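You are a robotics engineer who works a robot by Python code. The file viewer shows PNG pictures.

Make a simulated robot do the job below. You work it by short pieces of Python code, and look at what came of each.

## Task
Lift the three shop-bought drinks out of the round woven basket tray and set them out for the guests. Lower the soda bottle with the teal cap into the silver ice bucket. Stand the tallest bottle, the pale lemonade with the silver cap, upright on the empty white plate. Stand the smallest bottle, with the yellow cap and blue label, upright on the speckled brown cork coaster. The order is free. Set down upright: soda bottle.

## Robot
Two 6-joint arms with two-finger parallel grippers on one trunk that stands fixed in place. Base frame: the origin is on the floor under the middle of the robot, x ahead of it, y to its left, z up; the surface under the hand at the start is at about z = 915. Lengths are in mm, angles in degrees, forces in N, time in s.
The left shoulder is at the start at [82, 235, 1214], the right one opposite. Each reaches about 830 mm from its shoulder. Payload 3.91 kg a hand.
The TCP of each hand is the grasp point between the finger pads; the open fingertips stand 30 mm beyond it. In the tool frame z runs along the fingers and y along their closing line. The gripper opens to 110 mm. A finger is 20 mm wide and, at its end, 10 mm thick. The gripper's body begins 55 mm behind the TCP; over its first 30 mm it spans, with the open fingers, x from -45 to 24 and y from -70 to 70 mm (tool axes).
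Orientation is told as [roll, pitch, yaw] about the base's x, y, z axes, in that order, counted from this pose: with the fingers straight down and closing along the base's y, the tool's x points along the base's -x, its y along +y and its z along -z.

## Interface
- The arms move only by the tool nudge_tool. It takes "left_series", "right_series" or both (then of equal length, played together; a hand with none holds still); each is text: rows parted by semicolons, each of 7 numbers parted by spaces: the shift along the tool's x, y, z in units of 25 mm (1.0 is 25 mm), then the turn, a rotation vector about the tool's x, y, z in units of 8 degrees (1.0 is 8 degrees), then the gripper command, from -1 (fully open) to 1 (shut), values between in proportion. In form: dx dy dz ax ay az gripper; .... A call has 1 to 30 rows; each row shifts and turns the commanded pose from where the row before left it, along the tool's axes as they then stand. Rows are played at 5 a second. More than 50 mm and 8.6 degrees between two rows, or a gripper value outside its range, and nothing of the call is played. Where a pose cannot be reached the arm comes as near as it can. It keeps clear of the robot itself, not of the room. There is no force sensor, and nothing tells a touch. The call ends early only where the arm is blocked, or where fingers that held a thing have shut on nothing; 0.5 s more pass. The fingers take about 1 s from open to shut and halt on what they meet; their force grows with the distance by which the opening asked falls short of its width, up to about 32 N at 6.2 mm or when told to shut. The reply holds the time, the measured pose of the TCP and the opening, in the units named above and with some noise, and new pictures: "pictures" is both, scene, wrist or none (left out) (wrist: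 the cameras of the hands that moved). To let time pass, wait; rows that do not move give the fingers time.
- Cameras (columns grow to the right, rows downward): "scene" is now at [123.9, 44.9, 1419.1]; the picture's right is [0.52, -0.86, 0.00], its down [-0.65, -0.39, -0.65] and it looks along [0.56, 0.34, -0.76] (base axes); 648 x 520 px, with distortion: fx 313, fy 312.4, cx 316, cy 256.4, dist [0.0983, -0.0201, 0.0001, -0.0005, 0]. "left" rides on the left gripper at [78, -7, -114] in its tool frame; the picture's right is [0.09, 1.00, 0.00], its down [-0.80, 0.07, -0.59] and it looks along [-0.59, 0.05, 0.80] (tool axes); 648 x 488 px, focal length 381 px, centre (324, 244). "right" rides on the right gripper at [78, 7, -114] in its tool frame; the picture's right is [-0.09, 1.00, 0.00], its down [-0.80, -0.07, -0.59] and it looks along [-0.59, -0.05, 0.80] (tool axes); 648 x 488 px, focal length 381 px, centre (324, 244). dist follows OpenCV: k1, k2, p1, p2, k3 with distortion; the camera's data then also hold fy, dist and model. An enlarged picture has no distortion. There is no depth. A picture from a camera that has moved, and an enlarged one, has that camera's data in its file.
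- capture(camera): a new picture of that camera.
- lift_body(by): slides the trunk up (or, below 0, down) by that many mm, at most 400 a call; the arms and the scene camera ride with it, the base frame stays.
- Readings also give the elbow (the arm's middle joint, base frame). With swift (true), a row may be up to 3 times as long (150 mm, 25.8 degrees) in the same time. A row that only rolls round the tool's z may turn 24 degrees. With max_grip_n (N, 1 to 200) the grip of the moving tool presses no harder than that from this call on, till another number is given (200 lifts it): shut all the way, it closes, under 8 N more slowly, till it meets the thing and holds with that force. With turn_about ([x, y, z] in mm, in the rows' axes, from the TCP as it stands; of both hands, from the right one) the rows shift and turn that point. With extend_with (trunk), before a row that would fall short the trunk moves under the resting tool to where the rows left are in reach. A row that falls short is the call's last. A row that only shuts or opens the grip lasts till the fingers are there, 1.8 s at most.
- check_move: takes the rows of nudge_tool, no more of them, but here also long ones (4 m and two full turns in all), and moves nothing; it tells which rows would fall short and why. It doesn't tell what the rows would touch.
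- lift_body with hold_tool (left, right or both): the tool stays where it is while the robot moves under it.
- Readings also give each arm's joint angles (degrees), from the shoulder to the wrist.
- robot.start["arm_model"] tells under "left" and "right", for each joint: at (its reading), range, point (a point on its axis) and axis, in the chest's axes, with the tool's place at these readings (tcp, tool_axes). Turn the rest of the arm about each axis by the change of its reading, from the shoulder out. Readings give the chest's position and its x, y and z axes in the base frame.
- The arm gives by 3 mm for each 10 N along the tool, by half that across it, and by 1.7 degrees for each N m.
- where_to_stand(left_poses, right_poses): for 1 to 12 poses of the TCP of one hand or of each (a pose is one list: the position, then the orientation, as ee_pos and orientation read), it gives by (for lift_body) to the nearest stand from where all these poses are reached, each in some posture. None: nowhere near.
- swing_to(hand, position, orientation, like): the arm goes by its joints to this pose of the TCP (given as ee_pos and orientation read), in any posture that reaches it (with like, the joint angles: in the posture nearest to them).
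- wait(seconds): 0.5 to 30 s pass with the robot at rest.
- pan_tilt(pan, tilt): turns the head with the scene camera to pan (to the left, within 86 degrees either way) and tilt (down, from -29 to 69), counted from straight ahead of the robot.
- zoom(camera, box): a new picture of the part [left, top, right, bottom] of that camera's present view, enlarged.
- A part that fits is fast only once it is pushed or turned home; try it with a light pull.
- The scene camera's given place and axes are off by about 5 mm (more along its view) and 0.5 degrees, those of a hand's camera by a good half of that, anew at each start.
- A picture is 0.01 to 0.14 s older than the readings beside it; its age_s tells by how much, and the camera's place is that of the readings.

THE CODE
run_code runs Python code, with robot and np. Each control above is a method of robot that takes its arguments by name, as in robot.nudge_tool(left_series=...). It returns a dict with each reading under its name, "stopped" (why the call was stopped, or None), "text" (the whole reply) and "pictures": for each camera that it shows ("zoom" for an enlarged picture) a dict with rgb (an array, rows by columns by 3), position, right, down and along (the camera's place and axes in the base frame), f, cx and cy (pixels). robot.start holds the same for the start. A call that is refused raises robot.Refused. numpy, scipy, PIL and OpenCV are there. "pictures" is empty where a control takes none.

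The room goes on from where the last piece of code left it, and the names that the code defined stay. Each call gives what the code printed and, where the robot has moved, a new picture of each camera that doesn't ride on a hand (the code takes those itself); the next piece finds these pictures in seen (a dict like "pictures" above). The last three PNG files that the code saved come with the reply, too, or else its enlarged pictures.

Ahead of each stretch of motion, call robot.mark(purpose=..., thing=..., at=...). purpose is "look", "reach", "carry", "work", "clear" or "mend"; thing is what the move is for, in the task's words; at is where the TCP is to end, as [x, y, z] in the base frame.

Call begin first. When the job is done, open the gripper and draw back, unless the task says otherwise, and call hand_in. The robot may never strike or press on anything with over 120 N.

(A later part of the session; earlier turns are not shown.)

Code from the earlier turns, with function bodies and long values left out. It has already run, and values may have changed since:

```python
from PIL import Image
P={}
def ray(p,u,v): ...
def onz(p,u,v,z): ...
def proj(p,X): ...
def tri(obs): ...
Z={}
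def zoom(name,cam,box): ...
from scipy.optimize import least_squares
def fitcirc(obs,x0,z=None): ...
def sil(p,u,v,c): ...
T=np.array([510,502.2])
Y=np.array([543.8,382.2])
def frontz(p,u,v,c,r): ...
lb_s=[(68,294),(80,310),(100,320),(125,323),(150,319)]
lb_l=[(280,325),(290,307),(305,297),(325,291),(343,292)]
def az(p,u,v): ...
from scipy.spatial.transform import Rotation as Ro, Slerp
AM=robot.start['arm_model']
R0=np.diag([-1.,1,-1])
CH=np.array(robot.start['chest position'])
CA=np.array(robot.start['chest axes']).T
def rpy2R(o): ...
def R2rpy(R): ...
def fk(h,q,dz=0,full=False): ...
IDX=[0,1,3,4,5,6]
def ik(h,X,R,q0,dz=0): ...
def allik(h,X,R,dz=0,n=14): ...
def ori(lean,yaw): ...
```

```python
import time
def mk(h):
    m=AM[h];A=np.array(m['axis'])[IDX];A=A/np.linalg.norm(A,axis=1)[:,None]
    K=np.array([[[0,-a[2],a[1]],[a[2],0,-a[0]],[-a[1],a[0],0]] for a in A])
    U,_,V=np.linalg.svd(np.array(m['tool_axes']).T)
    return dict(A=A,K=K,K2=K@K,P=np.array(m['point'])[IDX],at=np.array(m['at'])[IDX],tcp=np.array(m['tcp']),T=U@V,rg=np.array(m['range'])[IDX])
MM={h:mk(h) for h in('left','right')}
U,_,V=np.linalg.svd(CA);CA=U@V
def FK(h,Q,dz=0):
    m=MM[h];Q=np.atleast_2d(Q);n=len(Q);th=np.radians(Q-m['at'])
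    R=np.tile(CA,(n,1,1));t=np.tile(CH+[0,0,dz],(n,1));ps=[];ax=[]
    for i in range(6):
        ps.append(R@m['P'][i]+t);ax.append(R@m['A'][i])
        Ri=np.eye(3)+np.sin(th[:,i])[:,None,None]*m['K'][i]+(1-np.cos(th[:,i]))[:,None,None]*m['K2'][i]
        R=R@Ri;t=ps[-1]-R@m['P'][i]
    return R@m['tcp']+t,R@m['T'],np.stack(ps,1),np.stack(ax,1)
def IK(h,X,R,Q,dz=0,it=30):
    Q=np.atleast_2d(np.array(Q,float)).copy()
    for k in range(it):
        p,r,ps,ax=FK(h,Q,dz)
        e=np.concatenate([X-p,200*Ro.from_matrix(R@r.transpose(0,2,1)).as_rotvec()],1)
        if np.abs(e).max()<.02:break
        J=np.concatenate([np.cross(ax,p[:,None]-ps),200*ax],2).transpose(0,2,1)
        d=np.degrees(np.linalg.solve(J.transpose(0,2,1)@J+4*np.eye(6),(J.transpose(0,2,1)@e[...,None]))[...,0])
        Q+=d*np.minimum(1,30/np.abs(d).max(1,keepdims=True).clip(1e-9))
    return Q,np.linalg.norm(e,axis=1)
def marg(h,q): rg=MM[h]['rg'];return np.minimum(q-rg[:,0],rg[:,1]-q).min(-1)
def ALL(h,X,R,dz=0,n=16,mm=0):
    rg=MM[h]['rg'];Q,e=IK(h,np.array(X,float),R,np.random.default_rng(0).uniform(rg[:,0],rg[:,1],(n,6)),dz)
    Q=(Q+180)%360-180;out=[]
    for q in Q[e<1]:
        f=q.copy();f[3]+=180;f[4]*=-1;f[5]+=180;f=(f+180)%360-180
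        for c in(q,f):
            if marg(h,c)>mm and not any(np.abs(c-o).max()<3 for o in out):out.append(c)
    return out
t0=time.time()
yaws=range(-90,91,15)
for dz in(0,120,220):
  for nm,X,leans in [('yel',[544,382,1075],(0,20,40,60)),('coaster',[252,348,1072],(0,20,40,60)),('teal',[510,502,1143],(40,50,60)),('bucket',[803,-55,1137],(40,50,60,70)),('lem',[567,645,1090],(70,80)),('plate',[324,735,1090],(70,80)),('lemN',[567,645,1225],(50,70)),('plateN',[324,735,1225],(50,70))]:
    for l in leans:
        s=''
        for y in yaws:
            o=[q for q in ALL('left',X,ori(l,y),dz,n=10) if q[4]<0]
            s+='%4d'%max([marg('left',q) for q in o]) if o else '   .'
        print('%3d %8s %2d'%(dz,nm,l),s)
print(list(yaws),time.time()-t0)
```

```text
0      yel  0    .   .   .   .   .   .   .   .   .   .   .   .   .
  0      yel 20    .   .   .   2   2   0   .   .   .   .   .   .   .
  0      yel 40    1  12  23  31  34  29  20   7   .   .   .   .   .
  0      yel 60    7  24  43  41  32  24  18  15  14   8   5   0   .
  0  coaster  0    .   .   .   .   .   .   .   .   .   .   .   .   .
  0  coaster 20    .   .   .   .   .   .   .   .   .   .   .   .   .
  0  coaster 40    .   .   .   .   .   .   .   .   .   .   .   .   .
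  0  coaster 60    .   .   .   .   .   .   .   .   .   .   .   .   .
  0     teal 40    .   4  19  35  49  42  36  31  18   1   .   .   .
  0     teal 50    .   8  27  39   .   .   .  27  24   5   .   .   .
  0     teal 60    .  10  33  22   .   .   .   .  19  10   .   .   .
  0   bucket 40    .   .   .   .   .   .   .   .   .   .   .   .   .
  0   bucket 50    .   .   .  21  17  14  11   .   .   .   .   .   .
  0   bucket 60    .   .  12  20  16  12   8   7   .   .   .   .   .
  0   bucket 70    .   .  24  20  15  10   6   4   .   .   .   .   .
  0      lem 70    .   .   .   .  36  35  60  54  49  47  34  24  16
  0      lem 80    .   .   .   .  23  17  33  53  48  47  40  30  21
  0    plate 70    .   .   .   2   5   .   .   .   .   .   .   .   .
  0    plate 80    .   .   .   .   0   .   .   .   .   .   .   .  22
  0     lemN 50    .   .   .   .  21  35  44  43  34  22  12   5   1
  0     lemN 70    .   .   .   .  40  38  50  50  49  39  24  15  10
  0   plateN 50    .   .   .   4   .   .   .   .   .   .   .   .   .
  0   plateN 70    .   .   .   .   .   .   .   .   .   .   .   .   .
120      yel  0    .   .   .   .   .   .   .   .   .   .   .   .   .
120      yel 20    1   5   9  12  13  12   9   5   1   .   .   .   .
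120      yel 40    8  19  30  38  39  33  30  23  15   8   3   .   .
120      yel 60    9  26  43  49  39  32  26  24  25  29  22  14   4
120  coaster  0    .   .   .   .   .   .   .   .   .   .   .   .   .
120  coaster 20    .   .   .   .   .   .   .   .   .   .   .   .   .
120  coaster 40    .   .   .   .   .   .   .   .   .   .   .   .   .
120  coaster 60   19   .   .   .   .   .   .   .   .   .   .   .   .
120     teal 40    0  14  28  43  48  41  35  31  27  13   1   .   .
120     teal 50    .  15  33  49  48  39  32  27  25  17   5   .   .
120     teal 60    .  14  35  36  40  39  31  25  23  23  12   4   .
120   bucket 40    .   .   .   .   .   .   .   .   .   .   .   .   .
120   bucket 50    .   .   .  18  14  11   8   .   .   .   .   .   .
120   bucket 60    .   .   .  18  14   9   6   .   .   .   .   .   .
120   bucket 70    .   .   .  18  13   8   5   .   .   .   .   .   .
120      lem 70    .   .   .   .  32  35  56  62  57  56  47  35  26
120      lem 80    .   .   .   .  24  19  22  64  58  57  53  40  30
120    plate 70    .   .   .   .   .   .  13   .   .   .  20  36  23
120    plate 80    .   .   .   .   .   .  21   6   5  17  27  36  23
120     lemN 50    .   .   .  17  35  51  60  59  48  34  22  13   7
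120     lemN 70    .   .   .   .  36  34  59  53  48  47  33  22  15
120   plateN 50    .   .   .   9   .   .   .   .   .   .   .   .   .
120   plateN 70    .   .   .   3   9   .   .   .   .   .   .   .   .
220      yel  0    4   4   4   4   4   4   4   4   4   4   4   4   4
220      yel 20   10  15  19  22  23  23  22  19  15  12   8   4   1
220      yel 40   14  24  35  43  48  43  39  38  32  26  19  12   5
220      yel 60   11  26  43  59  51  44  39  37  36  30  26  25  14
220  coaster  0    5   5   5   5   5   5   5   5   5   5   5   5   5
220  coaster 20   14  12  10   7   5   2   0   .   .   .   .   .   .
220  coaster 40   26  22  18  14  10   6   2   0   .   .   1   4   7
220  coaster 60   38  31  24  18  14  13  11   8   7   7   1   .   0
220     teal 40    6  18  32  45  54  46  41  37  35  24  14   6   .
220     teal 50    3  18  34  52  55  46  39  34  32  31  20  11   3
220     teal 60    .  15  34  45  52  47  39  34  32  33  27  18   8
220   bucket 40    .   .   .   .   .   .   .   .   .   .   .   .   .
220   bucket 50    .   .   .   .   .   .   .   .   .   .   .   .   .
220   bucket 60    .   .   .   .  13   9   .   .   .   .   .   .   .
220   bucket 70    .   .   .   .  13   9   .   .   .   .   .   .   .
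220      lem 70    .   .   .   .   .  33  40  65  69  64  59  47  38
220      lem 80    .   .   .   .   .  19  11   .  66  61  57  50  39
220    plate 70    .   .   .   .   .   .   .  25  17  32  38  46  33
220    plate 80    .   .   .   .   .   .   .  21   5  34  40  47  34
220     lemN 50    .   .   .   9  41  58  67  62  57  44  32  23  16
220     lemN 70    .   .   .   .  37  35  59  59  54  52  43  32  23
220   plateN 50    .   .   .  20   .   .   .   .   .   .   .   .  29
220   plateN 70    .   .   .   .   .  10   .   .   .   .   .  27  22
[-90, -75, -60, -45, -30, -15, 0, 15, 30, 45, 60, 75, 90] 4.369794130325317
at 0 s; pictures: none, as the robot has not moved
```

```python
for dz in(140,170,200):
  for nm,X,o in [('pre',[510-87,502,1144+50],(60,0)),('teal',[510,502,1144],(60,0)),('tealup',[510,502,1345],(60,0)),('tealup',[510,502,1345],(60,-20)),('tealup',[510,502,1345],(60,-35)),('tealup',[550,420,1345],(60,-20)),('mid',[660,220,1350],(60,-25)),('over',[805,-57,1350],(60,-30)),('bucket',[805,-57,1135],(60,-30)),('yel',[544,382,1072],(60,-40)),('yelup',[544,382,1170],(60,-40)),('coaster',[252,348,1068],(60,-70)),('coasterup',[252,348,1140],(60,-70)),('coaster',[252,348,1068],(60,-90)),('coasterup',[252,348,1140],(60,-90)),('lem',[567,645,1090],(80,35)),('lemup',[567,645,1170],(80,35)),('plateup',[324,735,1170],(80,75)),('plate',[324,735,1090],(80,75))]:
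    for q in ALL('left',X,ori(*o),dz,mm=-20):
        if q[4]<0: print(dz,nm,o,q,'m %.0f'%marg('left',q),'elb',FK('left',q,dz)[2][0,2])
```

```text
140 teal (60, 0) [-10.6  75.6 111.6  41.1 -30.9  37.7] m 32 elb [  65.5  574.7 1267.2]
140 teal (60, 0) [-60.4 137.8 108.8 -48.2 -41.8 176.9] m -5 elb [ 242.6  497.  1510.8]
140 tealup (60, -20) [ 19.8  86.1 110.3  86.5 -49.4   8.2] m 34 elb [ 141.8  581.2 1344.4]
140 tealup (60, -20) [ -16.1  127.8  108.4 -176.5   -8.   -64.8] m -12 elb [ 133.1  514.7 1559.1]
140 mid (60, -25) [ 52.7  28.7 103.7  42.7 -90.7   4.9] m 24 elb [ 375.5  365.1 1199.2]
140 over (60, -30) [ 81.1  -4.3  45.   17.2 -61.6  -4.5] m 19 elb [ 427.9  131.7 1310.6]
140 bucket (60, -30) [ 63.6  -9.   37.8  15.2 -39.1 -13.7] m 14 elb [ 392.1  129.6 1208.6]
140 yel (60, -40) [  5.7  49.9  95.9  89.1 -51.1 -45.2] m 48 elb [ 129.8  502.5 1132.7]
140 yel (60, -40) [ -81.2  161.9   90.2  -80.1  -63.7 -161.6] m -15 elb [ 357.8  407.6 1439.8]
140 yelup (60, -40) [  9.4  62.  103.7  92.9 -51.3 -31.6] m 40 elb [ 140.9  543.  1197. ]
140 yelup (60, -40) [ -61.1  150.6   99.5  -94.1  -50.  -154.6] m -4 elb [ 295.9  441.6 1524.7]
140 coaster (60, -70) [ -50.1   86.9  120.2  157.7  -37.2 -121. ] m 6 elb [  -1.   578.  1363.2]
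140 coaster (60, -70) [ -80.7  126.9  118.5 -130.9  -49.8  172. ] m -15 elb [ 198.8  544.5 1450.6]
140 coaster (60, -90) [ -33.2   76.7  114.2  133.9  -63.8 -104.8] m 30 elb [  -1.7  571.6 1291.9]
140 coaster (60, -90) [ -80.1  136.7  111.6 -145.   -56.2  177.6] m -14 elb [ 251.1  515.2 1453.7]
140 lem (80, 35) [  4.8  50.2  83.6 -20.4 -32.9  73.1] m 60 elb [ 125.3  503.6 1133. ]
140 lemup (80, 35) [  5.2  59.8  92.3  -7.1 -41.5  68.5] m 52 elb [ 123.9  537.3 1181.4]
140 lemup (80, 35) [ -76.9  152.8   87.    -6.6  -58.2 -175.2] m -11 elb [ 322.7  447.2 1463.8]
140 plateup (80, 75) [-36.4  91.4 108.2  -1.6 -81.8 123.8] m 30 elb [  39.3  583.8 1369.8]
140 plateup (80, 75) [-64.6 122.6 106.7  13.1 -77.9 160.3] m 1 elb [ 172.   547.9 1474.5]
140 plate (80, 75) [-24.   66.4 100.1 -19.9 -76.1 107.3] m 39 elb [   3.7  553.3 1225.9]
170 teal (60, 0) [ -9.9  68.9 109.4  40.7 -31.4  31.1] m 35 elb [  61.8  562.1 1258.5]
170 teal (60, 0) [ -69.1  144.2  106.   -48.1  -49.8 -177.5] m -6 elb [ 280.4  478.  1521.3]
170 tealup (60, -20) [ 15.7  84.2 111.3  83.4 -46.5   8.1] m 33 elb [ 136.6  581.1 1359.4]
170 tealup (60, -20) [ -22.5  129.6  109.3 -124.5   -7.9 -117.4] m 17 elb [ 149.   509.6 1590.5]
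170 mid (60, -25) [ 48.7  27.5 104.7  41.3 -88.1   3.4] m 27 elb [ 362.1  363.2 1206.6]
170 over (60, -30) [ 77.6  -5.2  46.5  16.1 -59.8  -5.3] m 18 elb [ 423.2  131.4 1318.9]
170 bucket (60, -30) [ 63.3  -9.2  32.4  17.1 -33.6 -16.2] m 14 elb [ 391.1  128.9 1237.1]
170 yel (60, -40) [  5.2  46.5  92.4  88.8 -51.  -50.2] m 52 elb [ 128.1  488.8 1146.8]
170 yelup (60, -40) [  7.9  58.2 101.9  91.3 -51.2 -35.3] m 42 elb [ 136.9  531.8 1205.6]
170 yelup (60, -40) [ -67.5  154.2   97.3  -89.1  -54.7 -157.9] m -7 elb [ 318.7  430.8 1532.2]
170 coaster (60, -70) [ -43.    73.5  116.7  137.4  -44.2 -105.8] m 23 elb [ -39.6  561.4 1323.1]
170 coaster (60, -90) [ -29.6   67.7  110.7  125.5  -69.6 -101.8] m 33 elb [ -14.6  554.5 1270.9]
170 coasterup (60, -90) [ -46.1   99.7  117.9  160.5  -52.2 -125.9] m 4 elb [  61.1  580.6 1443.3]
170 coasterup (60, -90) [ -58.   114.4  117.2 -178.   -49.5 -148. ] m -14 elb [ 127.6  563.6 1492.7]
170 lem (80, 35) [  5.2  46.9  79.3 -26.8 -29.3  76.7] m 65 elb [ 128.1  490.3 1148.5]
170 lemup (80, 35) [  4.9  56.   89.5 -11.7 -38.5  69.6] m 55 elb [ 123.6  525.1 1191.7]
170 lemup (80, 35) [ -83.1  156.3   83.6   -4.9  -59.9 -171.1] m -17 elb [ 338.8  437.5 1465.4]
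170 plateup (80, 75) [-29.6  79.4 105.7  -9.7 -80.5 114.2] m 34 elb [  15.9  576.7 1331.7]
170 plateup (80, 75) [-77.9 134.2 103.   17.7 -75.7 175.4] m -12 elb [ 237.7  522.  1489.4]
170 plate (80, 75) [-21.6  60.3  96.  -25.3 -72.8 105.8] m 42 elb [   2.8  536.9 1221.8]
200 teal (60, 0) [ -9.4  63.  106.6  40.5 -30.9  24.8] m 37 elb [  58.9  547.3 1255.7]
200 teal (60, 0) [ -76.8  149.8  102.6  -46.5  -56.1 -173.4] m -11 elb [ 310.4  461.  1524.6]
200 tealup (60, -20) [ 12.6  81.2 111.9  80.  -44.8   7.6] m 32 elb [ 133.2  579.4 1368.8]
200 tealup (60, -20) [ -29.7  132.5  109.5  -93.9  -13.6 -147.9] m 15 elb [ 170.6  500.9 1622.6]
200 mid (60, -25) [ 44.8  26.1 105.2  39.8 -85.3   1.6] m 30 elb [ 347.7  360.2 1215.2]
200 over (60, -30) [ 74.3  -6.1  47.2  15.2 -57.6  -6.3] m 17 elb [ 417.8  131.1 1329.5]
200 bucket (60, -30) [ 64.6  -9.3  24.1  21.1 -26.7 -20.4] m 14 elb [ 393.8  126.9 1273.5]
200 bucket (60, -30) [ 80.9  -8.9 -10.   65.2 -11.7 -59.7] m -12 elb [ 417.7  105.9 1364.4]
200 yel (60, -40) [  4.9  43.3  88.5  89.  -50.8 -55.5] m 56 elb [ 127.7  475.  1162.9]
200 yelup (60, -40) [  6.8  54.5  99.6  90.1 -51.2 -39.4] m 44 elb [ 133.4  519.4 1215.6]
200 yelup (60, -40) [ -73.7  157.7   94.5  -84.9  -59.  -160.1] m -11 elb [ 338.3  420.2 1536.2]
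200 coaster (60, -70) [ -38.8   64.3  112.7  127.2  -50.4 -101. ] m 27 elb [ -56.4  540.7 1302.4]
200 coasterup (60, -70) [ -72.7  117.8  120.4 -143.2  -42.7 -176.3] m -7 elb [ 147.3  561.  1515.6]
200 coasterup (60, -70) [ -56.    96.2  121.3  175.8  -35.2 -137.1] m -12 elb [  35.7  580.3 1464.8]
200 coaster (60, -90) [ -27.1   60.5  106.7  119.3  -74.3 -101.6] m 37 elb [ -20.5  535.4 1261.2]
200 coasterup (60, -90) [ -35.2   81.2  115.4  138.4  -61.1 -107.4] m 26 elb [   6.9  577.2 1377.1]
200 coasterup (60, -90) [ -75.7  132.5  113.2 -150.8  -54.  -176.7] m -10 elb [ 228.   526.1 1524.4]
200 lem (80, 35) [  5.9  43.9  74.3 -34.7 -25.7  82.2] m 67 elb [ 132.7  477.1 1165.9]
200 lemup (80, 35) [  4.8  52.4  86.1 -16.7 -35.2  71.4] m 58 elb [ 124.2  512.3 1203.9]
200 plateup (80, 75) [-25.9  71.  102.5 -16.1 -78.1 109.3] m 37 elb [   6.6  563.5 1312.8]
200 plate (80, 75) [-19.4  55.1  91.4 -30.4 -69.2 105.6] m 46 elb [   4.9  520.1 1223.3]
at 0 s; pictures: none, as the robot has not moved
```

```python
DZ=200
Tg=np.array([510,502.2,1144.]);Rg=ori(60,-10)
pre=Tg-95*Rg[:,2];print(pre)
S=ALL('left',pre,Rg,DZ);print(S)
q0=MM['left']['at']
for qq in S:
  if qq[4]<0:
    print(qq)
    for s in np.linspace(0,1,11):
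        p,r,ps,_=FK('left',q0+s*(qq-q0),DZ);print('%.1f'%s,p[0],'cam',p[0]+r[0]@[95,-7,-102],'tip',p[0]+r[0]@[0,0,30],'elb',ps[0,2])
```

```text
[ 429.   516.5 1191.5]
[]
at 0 s; pictures: none, as the robot has not moved
```

```python
for DZ in (200,225):
 for lean in (55,60):
  for yaw in (-20,-10,0,15,30):
    Rg=ori(lean,yaw);hd=np.array([np.cos(np.radians(yaw)),np.sin(np.radians(yaw)),0])
    for back,up in((70,0),(70,25)):
        pre=Tg-back*hd+[0,0,up]
        print(DZ,lean,yaw,back,up,[q for q in ALL('left',pre,Rg,DZ) if q[4]<0 and q[1]<108])
```

```text
200 55 -20 70 0 [array([-25.7,  81.8, 100.4, 124.2, -18. , -53.1])]
200 55 -20 70 25 [array([-30.8,  90.7, 102.2, 148.4, -13.2, -70.2])]
200 55 -10 70 0 [array([-28.2,  82.2, 108.5,  64.1, -11.3,  12.5])]
200 55 -10 70 25 [array([-34.3,  93.2, 110.4,  22.3,  -4.5,  63. ])]
200 55 0 70 0 [array([-26.6,  78.5, 115.6,  26.5, -23.7,  52.3])]
200 55 0 70 25 [array([-30.9,  88.7, 117.6,  14.8, -21.3,  72.9])]
200 55 15 70 0 [array([-18.6,  65.8, 123.5,  16.4, -49.6,  58.8])]
200 55 15 70 25 [array([-19.4,  73. , 125.8,  17.7, -50. ,  65.3])]
200 55 30 70 0 [array([ -8.6,  49.1, 127. ,   6. , -73.6,  56.4])]
200 55 30 70 25 [array([ -7.2,  53.9, 129.5,   9.6, -76.9,  59.3])]
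200 60 -20 70 0 [array([-26.4,  79.7,  99.4, 140.6, -16.2, -71.2])]
200 60 -20 70 25 []
200 60 -10 70 0 [array([-29.1,  79.8, 107.9,  59.4,  -6.1,  14.5])]
200 60 -10 70 25 [array([-34.3,  89.6, 110. , -34.1,  -3.9, 115.8])]
200 60 0 70 0 [array([-27.6,  75.9, 115.2,  13.9, -20.3,  61.3])]
200 60 0 70 25 [array([-31.5,  85.3, 117.5,   0.6, -20.1,  82.8])]
200 60 15 70 0 [array([-20.2,  63.2, 123.3,   8.2, -46.1,  61.8])]
200 60 15 70 25 [array([-20.9,  70.2, 125.9,   9.2, -47.5,  68.3])]
200 60 30 70 0 [array([-10.4,  46.3, 127. ,  -0.9, -69.4,  56.7])]
200 60 30 70 25 [array([ -9.1,  51. , 129.7,   2.4, -73.1,  59.3])]
225 55 -20 70 0 [array([-22.5,  75.1,  98.1, 114.9, -21.8, -49.8])]
225 55 -20 70 25 [array([-25.7,  81.8, 100.4, 124.2, -18. , -53.1])]
225 55 -10 70 0 [array([-25. ,  74.5, 106.2,  69.5, -15.7,   0.3])]
225 55 -10 70 25 [array([-28.2,  82.2, 108.5,  64.1, -11.3,  12.5])]
225 55 0 70 0 [array([-24.1,  70.9, 113.1,  31.6, -25.1,  40.1])]
225 55 0 70 25 [array([-26.6,  78.5, 115.6,  26.5, -23.7,  52.3])]
225 55 15 70 0 [array([-18.2,  59.7, 120.8,  14.9, -48.2,  53.4])]
225 55 15 70 25 [array([-18.6,  65.8, 123.5,  16.4, -49.6,  58.8])]
225 55 30 70 0 [array([ -9.7,  44.7, 124.1,   2.9, -70. ,  53.9])]
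225 55 30 70 25 [array([ -8.6,  49.1, 127. ,   6. , -73.6,  56.4])]
225 60 -20 70 0 [array([-23.3,  73.2,  96.9, 128.9, -19.6, -65.3])]
225 60 -20 70 25 [array([-26.4,  79.7,  99.4, 140.6, -16.2, -71.2])]
225 60 -10 70 0 [array([-25.9,  72.4, 105.4,  73.5, -10.1,  -6.1])]
225 60 -10 70 25 [array([-29.1,  79.8, 107.9,  59.4,  -6.1,  14.5])]
225 60 0 70 0 [array([-25.3,  68.6, 112.6,  21.5, -20.4,  47. ])]
225 60 0 70 25 [array([-27.6,  75.9, 115.2,  13.9, -20.3,  61.3])]
225 60 15 70 0 [array([-19.7,  57.2, 120.4,   7.1, -44. ,  56.5])]
225 60 15 70 25 [array([-20.2,  63.2, 123.3,   8.2, -46.1,  61.8])]
225 60 30 70 0 [array([-11.4,  42. , 123.9,  -3.9, -65.3,  54.7])]
225 60 30 70 25 [array([-10.4,  46.3, 127. ,  -0.9, -69.4,  56.7])]
at 0 s; pictures: none, as the robot has not moved
```

```python
from scipy.interpolate import PchipInterpolator
DZ=200
def hd(yaw): return np.array([np.cos(np.radians(yaw)),np.sin(np.radians(yaw)),0])
def gcmd(w): return float(np.clip(1-2*w/110,-1,1))
def path(W,step=38,acc=12,n=None):
    # W rows: x y z roll pitch yaw grip
    W=np.array(W,float);d=np.diff(W,axis=0)
    L=np.maximum(np.linalg.norm(d[:,:3],axis=1),np.linalg.norm(d[:,3:6],axis=1)*5.8).clip(1e-3)
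    s=np.r_[0,np.cumsum(L)];f=PchipInterpolator(s,W);u=np.linspace(0,s[-1],600);D=f(u);dd=np.diff(D,axis=0)
    a=np.r_[0,np.cumsum(np.maximum(np.linalg.norm(dd[:,:3],axis=1),np.linalg.norm(dd[:,3:6],axis=1)*5.8))]
    k=n or 1
    while True:
        i=np.arange(k);v=np.minimum(np.minimum((i+.6)*acc,(k-i-.4)*acc),step)
        if v.sum()>=a[-1] or n:break
        k+=1
    return f(np.interp(np.cumsum(v)/v.sum()*a[-1],a,u))
def rows(start,PP):
    p=np.array(start[:3],float);R=rpy2R(start[3:6]);out=[]
    for w in PP:
        R2=rpy2R(w[3:6]);out.append(' '.join('%.4f'%x for x in np.r_[R.T@(w[:3]-p)/25,np.degrees(Ro.from_matrix(R.T@R2).as_rotvec())/8,np.clip(w[6],-1,1)]));p=w[:3];R=R2
    return '; '.join(out)
def sim(h,PP,q,dz,show=True):
    for w in PP:
        Q,e=IK(h,w[:3],rpy2R(w[3:6]),q,dz);dq=np.abs(Q[0]-q).max();q=Q[0]
        if show:print(w[:6],q,'e%.1f dq%.0f m%.0f'%(e[0],dq,marg(h,q)),'elb',FK(h,q,dz)[2][0,2])
    return q
pre=Tg-78*hd(15)+[0,0,30]
qp=[q for q in ALL('left',pre,ori(60,15),DZ) if q[4]<0 and q[1]<108][0];print(pre,qp)
for s in np.linspace(0,1,11):
    p,r,ps,_=FK('left',q0+s*(qp-q0),DZ);print('%.1f'%s,p[0],R2rpy(r[0]),'cam',p[0]+r[0]@[95,-7,-102],'elb',ps[0,2])
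q=sim('left',path([[*pre,0,-60,15,0],[*Tg,0,-60,15,0]],25,10),qp,DZ)
q=sim('left',path([[*Tg,0,-60,15,1],[511,501,1200,0,-60,13,1],[530,478,1310,0,-60,0,1],[585,380,1360,0,-60,-14,1],[700,160,1362,0,-60,-25,1],[805,-57,1355,0,-60,-30,1]]),q,DZ)
q=sim('left',path([[805,-57,1355,0,-60,-30,1],[805,-57,1135,0,-60,-30,1]]),q,DZ)
print('right')
for tgt in ([570,-290,1430,0,-25,35],[540,-260,1440,0,-20,20]):
    print(ALL('right',tgt[:3],rpy2R(tgt[3:]),DZ))
q=sim('right',path([[618,42,1496,0,0,0,-1],[570,-290,1430,0,-25,35,-1]]),MM['right']['at']+[0,0,15,0,0,0],DZ)
```

```text
[ 434.7  482.  1174. ] [-23.1  73.1 127.6   7.5 -47.5  72.7]
0.0 [ 371.3  458.2 1498.1] [ 0.1 -0.2 -0. ] cam [ 276.   451.1 1599.8] elb [  81.4  477.  1668.9]
0.1 [ 385.3  495.6 1447.8] [ 6.1 -1.7  4. ] cam [ 288.9  471.  1545.6] elb [  92.   503.5 1640.5]
0.2 [ 397.7  525.7 1399.2] [11.2 -4.9  6.5] cam [ 298.3  487.5 1489.5] elb [  99.2  526.8 1608.8]
0.3 [ 408.9  547.7 1353. ] [15.1 -9.4  7.6] cam [ 304.8  500.1 1432.8] elb [ 102.6  546.7 1574.5]
0.4 [ 419.2  561.  1310.1] [ 17.7 -15.1   7.8] cam [ 308.8  507.9 1377.1] elb [ 102.1  562.8 1538.2]
0.5 [ 428.2  565.4 1271.4] [ 18.9 -21.6   7.3] cam [ 311.2  510.4 1324. ] elb [  97.5  574.8 1500.7]
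0.6 [ 435.4  561.2 1238. ] [ 18.7 -28.8   6.7] cam [ 312.2  507.  1274.9] elb [  89.   582.5 1462.8]
0.7 [ 440.3  549.2 1210.8] [ 17.  -36.5   6.5] cam [ 312.2  497.7 1231.1] elb [  76.7  585.8 1425.1]
0.8 [ 442.1  531.  1190.8] [ 13.7 -44.4   7.3] cam [ 311.1  482.9 1194. ] elb [  60.9  584.6 1388.4]
0.9 [ 440.3  508.  1178.6] [  8.3 -52.3   9.8] cam [ 308.9  463.3 1164.4] elb [  42.   578.8 1353.3]
1.0 [ 434.7  482.  1174.1] [  0. -60.  15.] cam [ 305.3  440.1 1142.8] elb [  20.4  568.4 1320.5]
[ 439.5  483.3 1172.1    0.   -60.    15. ] [-21.8  71.6 126.6   8.6 -47.5  70.3] e0.0 dq2 m17 elb [  21.9  565.8 1311.2]
[ 452.3  486.7 1167.     0.   -60.    15. ] [-18.5  68.1 124.1  11.2 -47.6  64.5] e0.0 dq6 m20 elb [  27.7  558.9 1289. ]
[ 472.3  492.1 1159.     0.   -60.    15. ] [-13.9  63.3 120.   14.3 -47.6  56.8] e0.0 dq8 m24 elb [  39.9  547.7 1259.8]
[ 492.4  497.5 1151.     0.   -60.    15. ] [ -9.8  59.3 115.8  16.5 -47.5  50.3] e0.0 dq6 m28 elb [  54.6  536.3 1236.2]
[ 505.2  500.9 1145.9    0.   -60.    15. ] [ -7.3  57.  113.   17.6 -47.2  46.6] e0.0 dq4 m31 elb [  64.9  529.1 1223.6]
[ 510.   502.2 1144.     0.   -60.    15. ] [ -6.4  56.2 111.9  18.  -47.1  45.3] e0.0 dq1 m32 elb [  68.9  526.4 1219.3]
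[ 510.   502.2 1151.1    0.   -60.    14.9] [ -6.3  57.4 112.6  18.7 -47.6  46.1] e0.0 dq1 m31 elb [  69.8  530.6 1225.7]
[ 510.3  501.9 1170.     0.   -60.    14.4] [ -6.1  61.1 114.2  20.8 -48.5  48. ] e0.0 dq4 m30 elb [  72.5  542.  1244.7]
[ 511.   501.  1200.7    0.   -60.    13. ] [ -5.9  67.7 116.3  25.  -48.6  51. ] e0.0 dq7 m28 elb [  76.5  559.5 1280.7]
[ 514.1  497.5 1237.8    0.   -60.    10. ] [ -5.7  76.4 117.6  31.2 -46.   53.6] e0.0 dq9 m26 elb [  81.8  576.  1331.2]
[ 520.   490.6 1274.     0.   -60.     5.7] [ -5.3  84.9 117.6  39.  -41.1  53.5] e0.0 dq9 m26 elb [  87.6  584.5 1382.6]
[ 529.3  479.  1308.2    0.   -60.     0.3] [ -2.7  90.4 116.4  49.9 -36.9  46.9] e0.0 dq11 m28 elb [  95.1  585.7 1416.3]
[ 544.   455.3 1332.6    0.   -60.    -4.9] [  6.9  85.  115.4  60.  -43.7  33. ] e0.0 dq14 m29 elb [ 115.8  583.4 1387.2]
[ 560.3  425.8 1348.8    0.   -60.    -9.2] [ 17.   76.1 114.8  62.6 -54.4  24.4] e0.0 dq11 m29 elb [ 152.6  571.8 1343.9]
[ 577.4  394.1 1358.5    0.   -60.   -12.7] [ 25.3  66.9 114.1  61.3 -63.9  19.2] e0.0 dq10 m30 elb [ 196.2  549.9 1307. ]
[ 595.2  361.2 1360.4    0.   -60.   -15.4] [ 31.3  57.6 113.2  57.5 -71.6  15.6] e0.0 dq9 m31 elb [ 238.4  518.7 1275.7]
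[ 612.9  328.3 1360.9    0.   -60.   -17.6] [ 36.1  49.  111.8  53.1 -77.4  12.4] e0.0 dq9 m32 elb [ 275.7  482.4 1253.2]
[ 630.4  295.2 1361.3    0.   -60.   -19.5] [ 40.   41.1 109.9  48.4 -81.7   9.3] e0.0 dq8 m33 elb [ 307.3  443.2 1238.1]
[ 647.7  262.1 1361.6    0.   -60.   -21.2] [ 43.4  33.7 107.5  43.5 -84.6   6.3] e0.0 dq7 m30 elb [ 333.1  403.  1228.9]
[ 664.9  228.9 1361.8    0.   -60.   -22.6] [ 46.4  27.  104.5  38.6 -86.1   3.4] e0.0 dq7 m29 elb [ 353.4  363.4 1224.7]
[ 682.   195.6 1362.     0.   -60.   -23.8] [ 49.1  20.9 100.9  34.  -86.4   0.7] e0.0 dq6 m29 elb [ 369.   325.5 1224.5]
[ 698.9  162.2 1362.     0.   -60.   -24.9] [ 51.7  15.5  96.6  29.7 -85.6  -1.6] e0.0 dq5 m29 elb [ 380.7  290.3 1228. ]
[ 715.6  128.8 1361.8    0.   -60.   -26. ] [ 54.3  10.6  91.8  25.9 -83.7  -3.5] e0.0 dq5 m31 elb [ 389.4  258.3 1234.6]
[ 732.2   95.3 1361.2    0.   -60.   -26.9] [ 57.    6.4  86.2  22.7 -81.   -5. ] e0.0 dq6 m29 elb [ 396.2  229.5 1243.9]
[ 748.6   61.7 1360.3    0.   -60.   -27.8] [ 59.9   2.8  79.8  20.  -77.5  -6. ] e0.0 dq6 m26 elb [ 401.8  203.9 1256.1]
[ 764.8   28.  1359.     0.   -60.   -28.6] [ 63.2  -0.3  72.5  17.9 -73.2  -6.6] e0.0 dq7 m23 elb [ 406.8  181.  1271.5]
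[ 780.9   -5.7 1357.5    0.   -60.   -29.3] [ 67.1  -2.9  64.   16.3 -68.1  -6.6] e0.0 dq9 m20 elb [ 411.6  160.3 1290.9]
[ 794.   -33.5 1356.2    0.   -60.   -29.7] [ 70.9  -4.7  55.6  15.5 -63.1  -6.4] e0.0 dq8 m18 elb [ 415.5  144.4 1311. ]
[ 802.   -50.6 1355.3    0.   -60.   -29.9] [ 73.7  -5.6  49.6  15.3 -59.5  -6.2] e0.0 dq6 m17 elb [ 417.8  134.8 1326.1]
[ 805.  -57. 1355.    0.  -60.  -30.] [ 74.8  -6.   47.1  15.3 -58.   -6.1] e0.0 dq3 m17 elb [ 418.7  131.1 1332.5]
[ 805.   -57.  1348.1    0.   -60.   -30. ] [ 74.1  -6.2  47.2  15.1 -57.4  -6.3] e0.0 dq1 m17 elb [ 417.4  131.  1328.3]
[ 805.   -57.  1329.7    0.   -60.   -30. ] [ 72.3  -6.7  47.2  14.7 -55.8  -7. ] e0.0 dq2 m16 elb [ 413.8  130.8 1317.6]
[ 805.   -57.  1299.7    0.   -60.   -30. ] [ 69.6  -7.4  46.6  14.2 -52.9  -8.2] e0.0 dq3 m16 elb [ 407.9  130.5 1302.1]
[ 805.   -57.  1263.2    0.   -60.   -30. ] [ 66.9  -8.1  44.9  14.  -48.8  -9.8] e0.0 dq4 m15 elb [ 401.1  130.2 1286.5]
[ 805.   -57.  1226.8    0.   -60.   -30. ] [ 64.8  -8.7  41.8  14.3 -44.  -11.7] e0.0 dq5 m14 elb [ 395.4  129.9 1274.8]
[ 805.   -57.  1190.3    0.   -60.   -30. ] [ 63.5  -9.1  37.1  15.4 -38.3 -14.1] e0.0 dq6 m14 elb [ 391.7  129.4 1268. ]
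[ 805.   -57.  1160.3    0.   -60.   -30. ] [ 63.4  -9.3  31.4  17.5 -32.7 -16.7] e0.0 dq6 m14 elb [ 391.1  128.6 1267.4]
[ 805.   -57.  1141.9    0.   -60.   -30. ] [ 64.   -9.3  26.5  19.7 -28.5 -19.1] e0.0 dq5 m14 elb [ 392.6  127.6 1270.8]
[ 805.  -57. 1135.    0.  -60.  -30.] [ 64.5  -9.3  24.1  21.1 -26.7 -20.4] e0.0 dq2 m14 elb [ 393.7  126.9 1273.5]
right
[]
[]
[ 617.    35.  1494.6    0.    -0.5    0.7] [ 108.1   -4.    26.    23.7 -125.8   32.3] e0.0 dq12 m-11 elb [ 406.   -92.2 1528. ]
[ 614.3   16.5 1490.9    0.    -1.9    2.7] [ 102.2   -3.1   38.3   22.6 -131.4   31.2] e0.0 dq12 m-16 elb [ 419.  -105.3 1496.3]
[ 609.9  -13.7 1484.9    0.    -4.2    5.9] [  95.9   -1.4   51.5   21.6 -136.8   27.6] e0.0 dq13 m-22 elb [ 430.2 -124.3 1462.2]
[ 604.6  -50.5 1477.6    0.    -7.     9.7] [  90.1    1.3   63.3   21.6 -141.    22.5] e0.0 dq12 m-26 elb [ 438.2 -148.7 1431.8]
[ 599.3  -87.2 1470.3    0.    -9.7   13.6] [  85.4    4.8   72.7   23.6 -143.4   17.8] e0.0 dq9 m-28 elb [ 442.9 -176.4 1408.3]
[ 594.  -124.  1463.     0.   -12.5   17.5] [  81.3    9.2   80.3   27.9 -144.4   14.2] e0.0 dq8 m-29 elb [ 444.7 -208.8 1389.4]
[ 588.7 -160.8 1455.7    0.   -15.3   21.4] [  77.6   14.6   86.4   34.5 -143.9   11.8] e0.0 dq7 m-29 elb [ 443.  -246.4 1374.2]
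[ 583.4 -197.5 1448.4    0.   -18.    25.3] [  74.    20.9   91.1   42.7 -141.8   10.1] e0.0 dq8 m-27 elb [ 436.3 -289.1 1362.1]
[ 578.1 -234.3 1441.1    0.   -20.8   29.1] [  70.3   28.    94.4   51.5 -137.9    8. ] e0.0 dq9 m-23 elb [ 423.1 -335.5 1353. ]
[ 573.7 -264.5 1435.1    0.   -23.1   32.3] [  67.    34.3   96.    58.7 -133.4    5.5] e0.0 dq7 m-18 elb [ 406.6 -374.9 1347.9]
[ 571.  -283.  1431.4    0.   -24.5   34.3] [  65.    38.3   96.5   62.9 -130.2    3.4] e0.0 dq4 m-15 elb [ 393.8 -398.8 1345.8]
[ 570. -290. 1430.    0.  -25.   35.] [  64.2   39.8   96.6   64.4 -128.9    2.5] e0.0 dq2 m-14 elb [ 388.6 -407.6 1345.3]
at 0 s; pictures: none, as the robot has not moved
```

```python
def show(r):
    global last;last=r
    print(r['stopped']);print(r['text'])
def cap(c,name=None,sc=2):
    p=robot.capture(camera=c)['pictures'][c];P[name or c]=p
    Image.fromarray(p['rgb']).resize((648*sc,p['rgb'].shape[0]*sc),Image.LANCZOS).save((name or c)+'.png');return p
def q7(q): return [float(x) for x in np.insert(q,2,0)]
robot.mark(purpose='reach',thing='soda bottle with the teal cap',at=[510,502,1144])
show(robot.lift_body(by=200))
show(robot.swing_to(hand='left',position=[float(x) for x in pre],orientation=[0,-60,15],like=q7(qp)))
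cap('left','la');
```

```text
None
t: 2.9
left_ee_pos: [377.2, 461.2, 1494.1]
left_orientation: [0.0, 0.1, 0.0]
left_width: 110.1
left_joint angles: [6.2, 136.2, 0.0, 97.4, 136.5, -90.6, 6.6]
left_elbow: [83.5, 479.9, 1670.2]
right_ee_pos: [625.0, 45.9, 1496.2]
right_orientation: [-0.2, 0.3, 0.0]
right_width: 110.1
right_joint angles: [119.4, -3.9, 0.0, 1.9, 24.8, -113.7, 27.7]
right_elbow: [375.3, -78.9, 1589.1]
trunk travel left (down, up): [-909.0, 31.0]
chest position: [5.6, 3.9, 1414.3]
chest axes: [[1.0, 0.0, -0.0041], [0.0, 1.0, -0.0026], [0.0041, 0.0026, 1.0]]
head pan, tilt: [31.2, 49.2]
None
t: 7.1
left_ee_pos: [434.2, 482.0, 1173.1]
left_orientation: [-0.2, -60.0, 15.2]
left_width: 110.1
left_joint angles: [-24.1, 74.0, 0.0, 128.8, 6.1, -48.1, 74.7]
left_elbow: [18.5, 568.9, 1326.4]
right_ee_pos: [626.1, 44.8, 1496.4]
right_orientation: [-0.1, 0.3, 0.0]
right_width: 110.1
right_joint angles: [119.2, -3.8, 0.0, 2.4, 24.8, -114.0, 27.8]
right_elbow: [376.2, -76.6, 1585.2]
trunk travel left (down, up): [-909.0, 31.0]
chest position: [4.8, 4.9, 1414.4]
chest axes: [[1.0, 0.0, -0.0035], [0.0, 1.0, -0.0027], [0.0035, 0.0027, 1.0]]
head pan, tilt: [31.2, 49.2]
at 7 s; pictures: scene, la.png
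```

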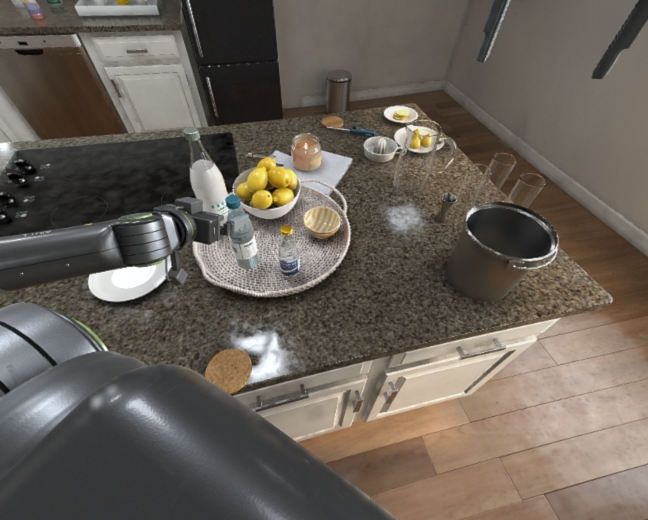

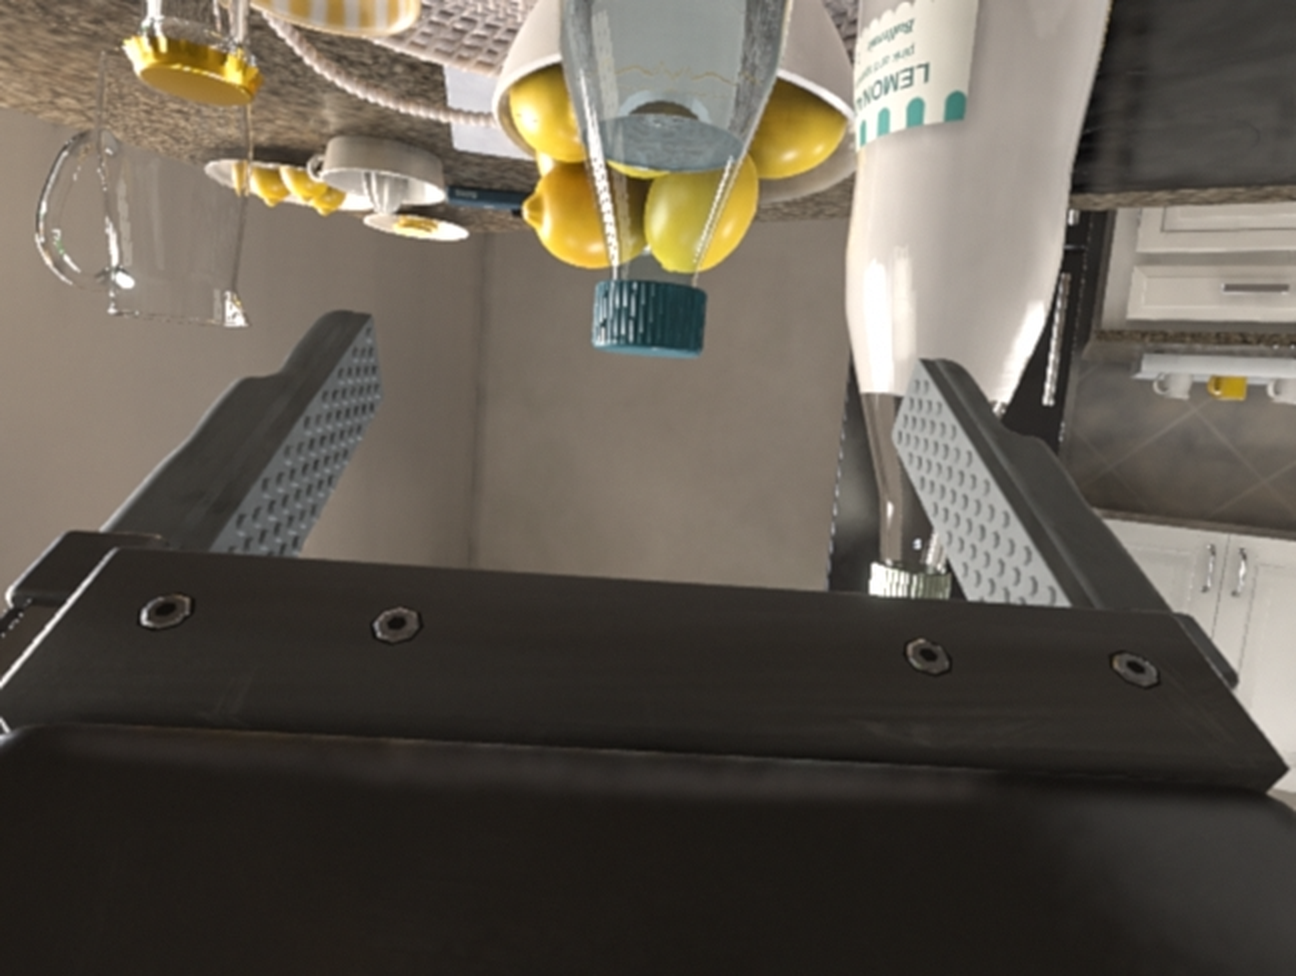

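```python
la=P['la']
print('teal',tri([(la,647.5/2,349/2),(Z['l1'],460,404)]), tri([(la,647.5/2,349/2),(Z['l1'],460,404),(Z['s2'],153.5,57)]))
print([sil(la,u/2,v/2,T) for u,v in[(592,346),(704,352),(595,284),(707,291),(611,275),(697,280)]])
print('yel',tri([(la,196/2,84/2),(Z['l1'],123,346)]))
L=np.array([566.5,644.2])
for uv in [(869,570),(951,575),(880,555),(945,560),(876,490),(861,395),(1010,400),(846,290),(1058,290),(848,230),(1072,200),(857,150),(1088,120),(855,60),(1105,50),(860,0),(1112,0)]:print(uv,sil(la,uv[0]/2,uv[1]/2,L))
zoom('s7','scene',[120,115,300,295]);zoom('s8','scene',[190,335,270,405]);zoom('r2','right',[170,90,350,260]);
```

```text
teal (array([ 514.2,  503.4, 1148.3]), [np.float64(0.22175195619439578), np.float64(0.22175195619442645)]) (array([ 512.9,  503.6, 1150.6]), [np.float64(2.4252666037312007), np.float64(0.6994849399581069), np.float64(2.9743751627022483)])
[array([  15.8, 1149. ]), array([ -15.4, 1148.3]), array([  16.1, 1132.3]), array([ -14.8, 1131.7]), array([  11.9, 1129.4]), array([ -11.8, 1128.9])]
yel (array([ 546.1,  381.9, 1088.8]), [np.float64(0.3053635698624125), np.float64(0.30536356986238217)])
(869, 570) [  19.1 1226.6]
(951, 575) [ -13.2 1223.9]
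(880, 555) [  15.4 1219.6]
(945, 560) [ -10.2 1218.1]
(876, 490) [  19.9 1192.3]
(861, 395) [  30.1 1153.4]
(1010, 400) [ -26.6 1151.4]
(846, 290) [  40.5 1111.1]
(1058, 290) [ -38.2 1109.2]
(848, 230) [  42.2 1087.1]
(1072, 200) [ -38.8 1076.4]
(857, 150) [  41.9 1055.6]
(1088, 120) [ -40.5 1048.1]
(855, 60) [  46.3 1021.2]
(1105, 50) [ -42.9 1024.1]
(860, 0) [ 46.7 998.6]
(1112, 0) [ -43.  1007.1]
s7 (520, 648, 3) {'position': array([ 124.2,   45.8, 1620. ]), 'right': array([ 0.5, -0.9,  0. ]), 'down': array([-0.7, -0.4, -0.6]), 'along': array([ 0.6,  0.3, -0.8]), 'f': 915.5, 'cx': 623.7, 'cy': 406.7, 'age_s': 0.019}
s8 (520, 648, 3) {'position': array([ 124.2,   45.8, 1620. ]), 'right': array([ 0.5, -0.9,  0. ]), 'down': array([-0.7, -0.4, -0.6]), 'along': array([ 0.6,  0.3, -0.8]), 'f': 2376.4, 'cx': 963.2, 'cy': -586.1, 'age_s': 0.019}
r2 (488, 648, 3) {'position': array([ 548.1,   51.7, 1610.9]), 'right': array([ 0.1,  1. , -0. ]), 'down': array([ 0.8, -0.1,  0.6]), 'along': array([ 0.6, -0.1, -0.8]), 'f': 1094.5, 'cx': 507.7, 'cy': 442.1, 'age_s': 0.034}
at 7 s; pictures: s7.png, s8.png, r2.png
```

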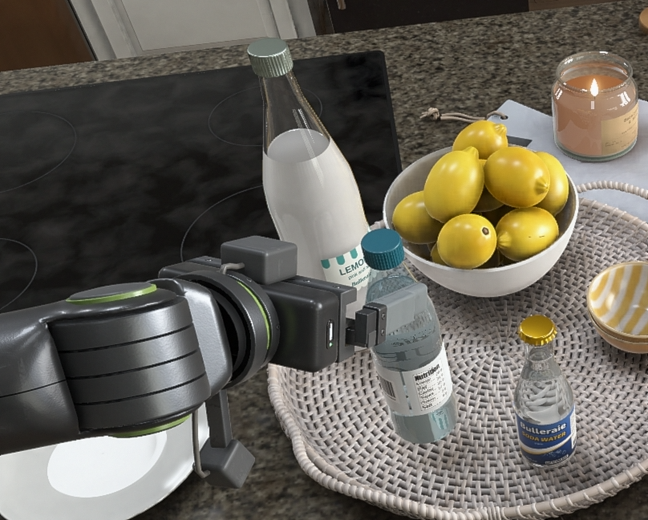

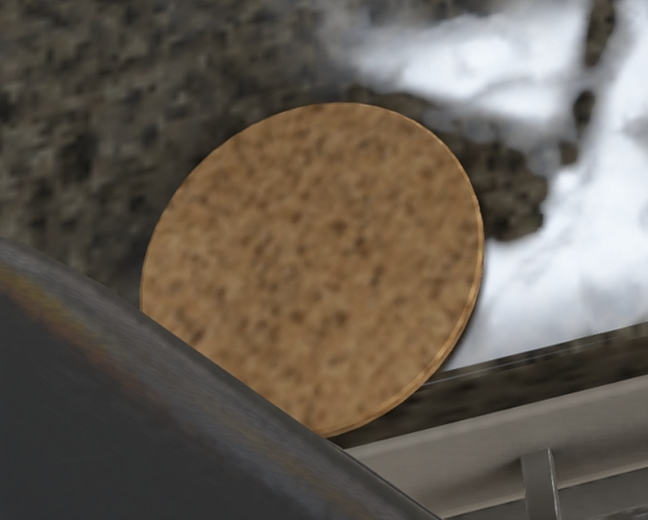

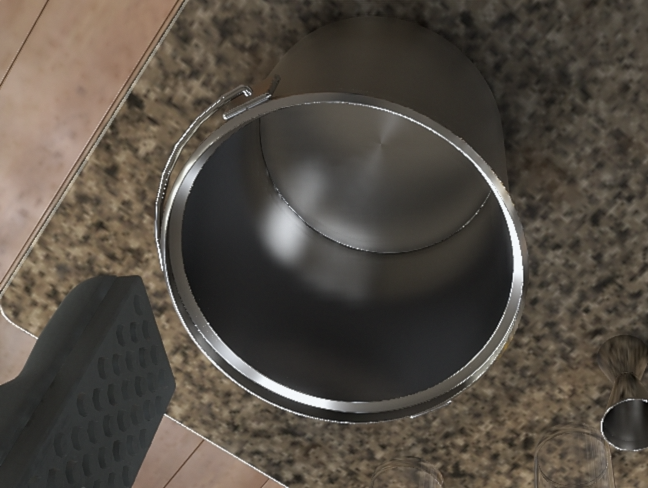

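```python
def corr(p,e):
    B=np.array([p['right'],p['down'],p['along']]).T;B2=B@Ro.from_rotvec(np.radians(e[3:])).as_matrix()
    q=dict(p);q['position']=np.array(p['position'])+B@e[:3];q['right'],q['down'],q['along']=B2.T;return q
Rl=rpy2R(last['left_orientation']);pl=np.array(last['left_ee_pos'])
for c in [(10,-55,30),(-10,-55,30),(10,55,30),(-10,55,30)]: print(c,2*proj(la,pl+Rl@c))
ps=np.array(robot.start['left_ee_pos'])
for c in [(10,-55,30),(10,-65,30),(-10,-65,30)]: print(c,proj(Z['s6'],ps+R0@c))
for c in [(10,55,30),(-10,55,30)]: print(c,proj(Z['s1'],ps+R0@c))
print(tri([(Z['s2'],153.5,57),(Z['s7'],381,241)]),tri([(Z['s2'],411,209),(Z['s7'],537,327)]))
zoom('l3','left',[150,130,230,215]);zoom('l4','left',[420,160,500,245]);zoom('l5','left',[275,115,375,195]);
```

```text
(10, -55, 30) [[388.3 312.6]]
(-10, -55, 30) [[398.8 399.6]]
(10, 55, 30) [[925.8 356.1]]
(-10, 55, 30) [[898.5 437.1]]
(10, -55, 30) [[175.5 463.6]]
(10, -65, 30) [[211.4 474.8]]
(-10, -65, 30) [[290.2 438.8]]
(10, 55, 30) [[ 25.3 160.2]]
(-10, 55, 30) [[ 61.7 147.1]]
(array([ 514.9,  507.5, 1151.9]), [np.float64(0.34992297143390866), np.float64(0.34992297143392187)]) (array([ 546.9,  384.1, 1092.3]), [np.float64(0.4239830059586149), np.float64(0.42398300595881633)])
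l3 (488, 648, 3) {'position': array([ 304.6,  437.8, 1163.3]), 'right': array([-0.3,  0.9, -0.1]), 'down': array([-0.1,  0. ,  1. ]), 'along': array([0.9, 0.3, 0.1]), 'f': 2189.1, 'cx': 1093.3, 'cy': 654.5, 'age_s': 0.021}
l4 (488, 648, 3) {'position': array([ 304.6,  437.8, 1163.3]), 'right': array([-0.3,  0.9, -0.1]), 'down': array([-0.1,  0. ,  1. ]), 'along': array([0.9, 0.3, 0.1]), 'f': 2189.1, 'cx': -456.8, 'cy': 482.3, 'age_s': 0.021}
l5 (488, 648, 3) {'position': array([ 304.6,  437.8, 1163.3]), 'right': array([-0.3,  0.9, -0.1]), 'down': array([-0.1,  0. ,  1. ]), 'along': array([0.9, 0.3, 0.1]), 'f': 2325.9, 'cx': 317.9, 'cy': 786.9, 'age_s': 0.021}
at 7 s; pictures: l3.png, l4.png, l5.png
```

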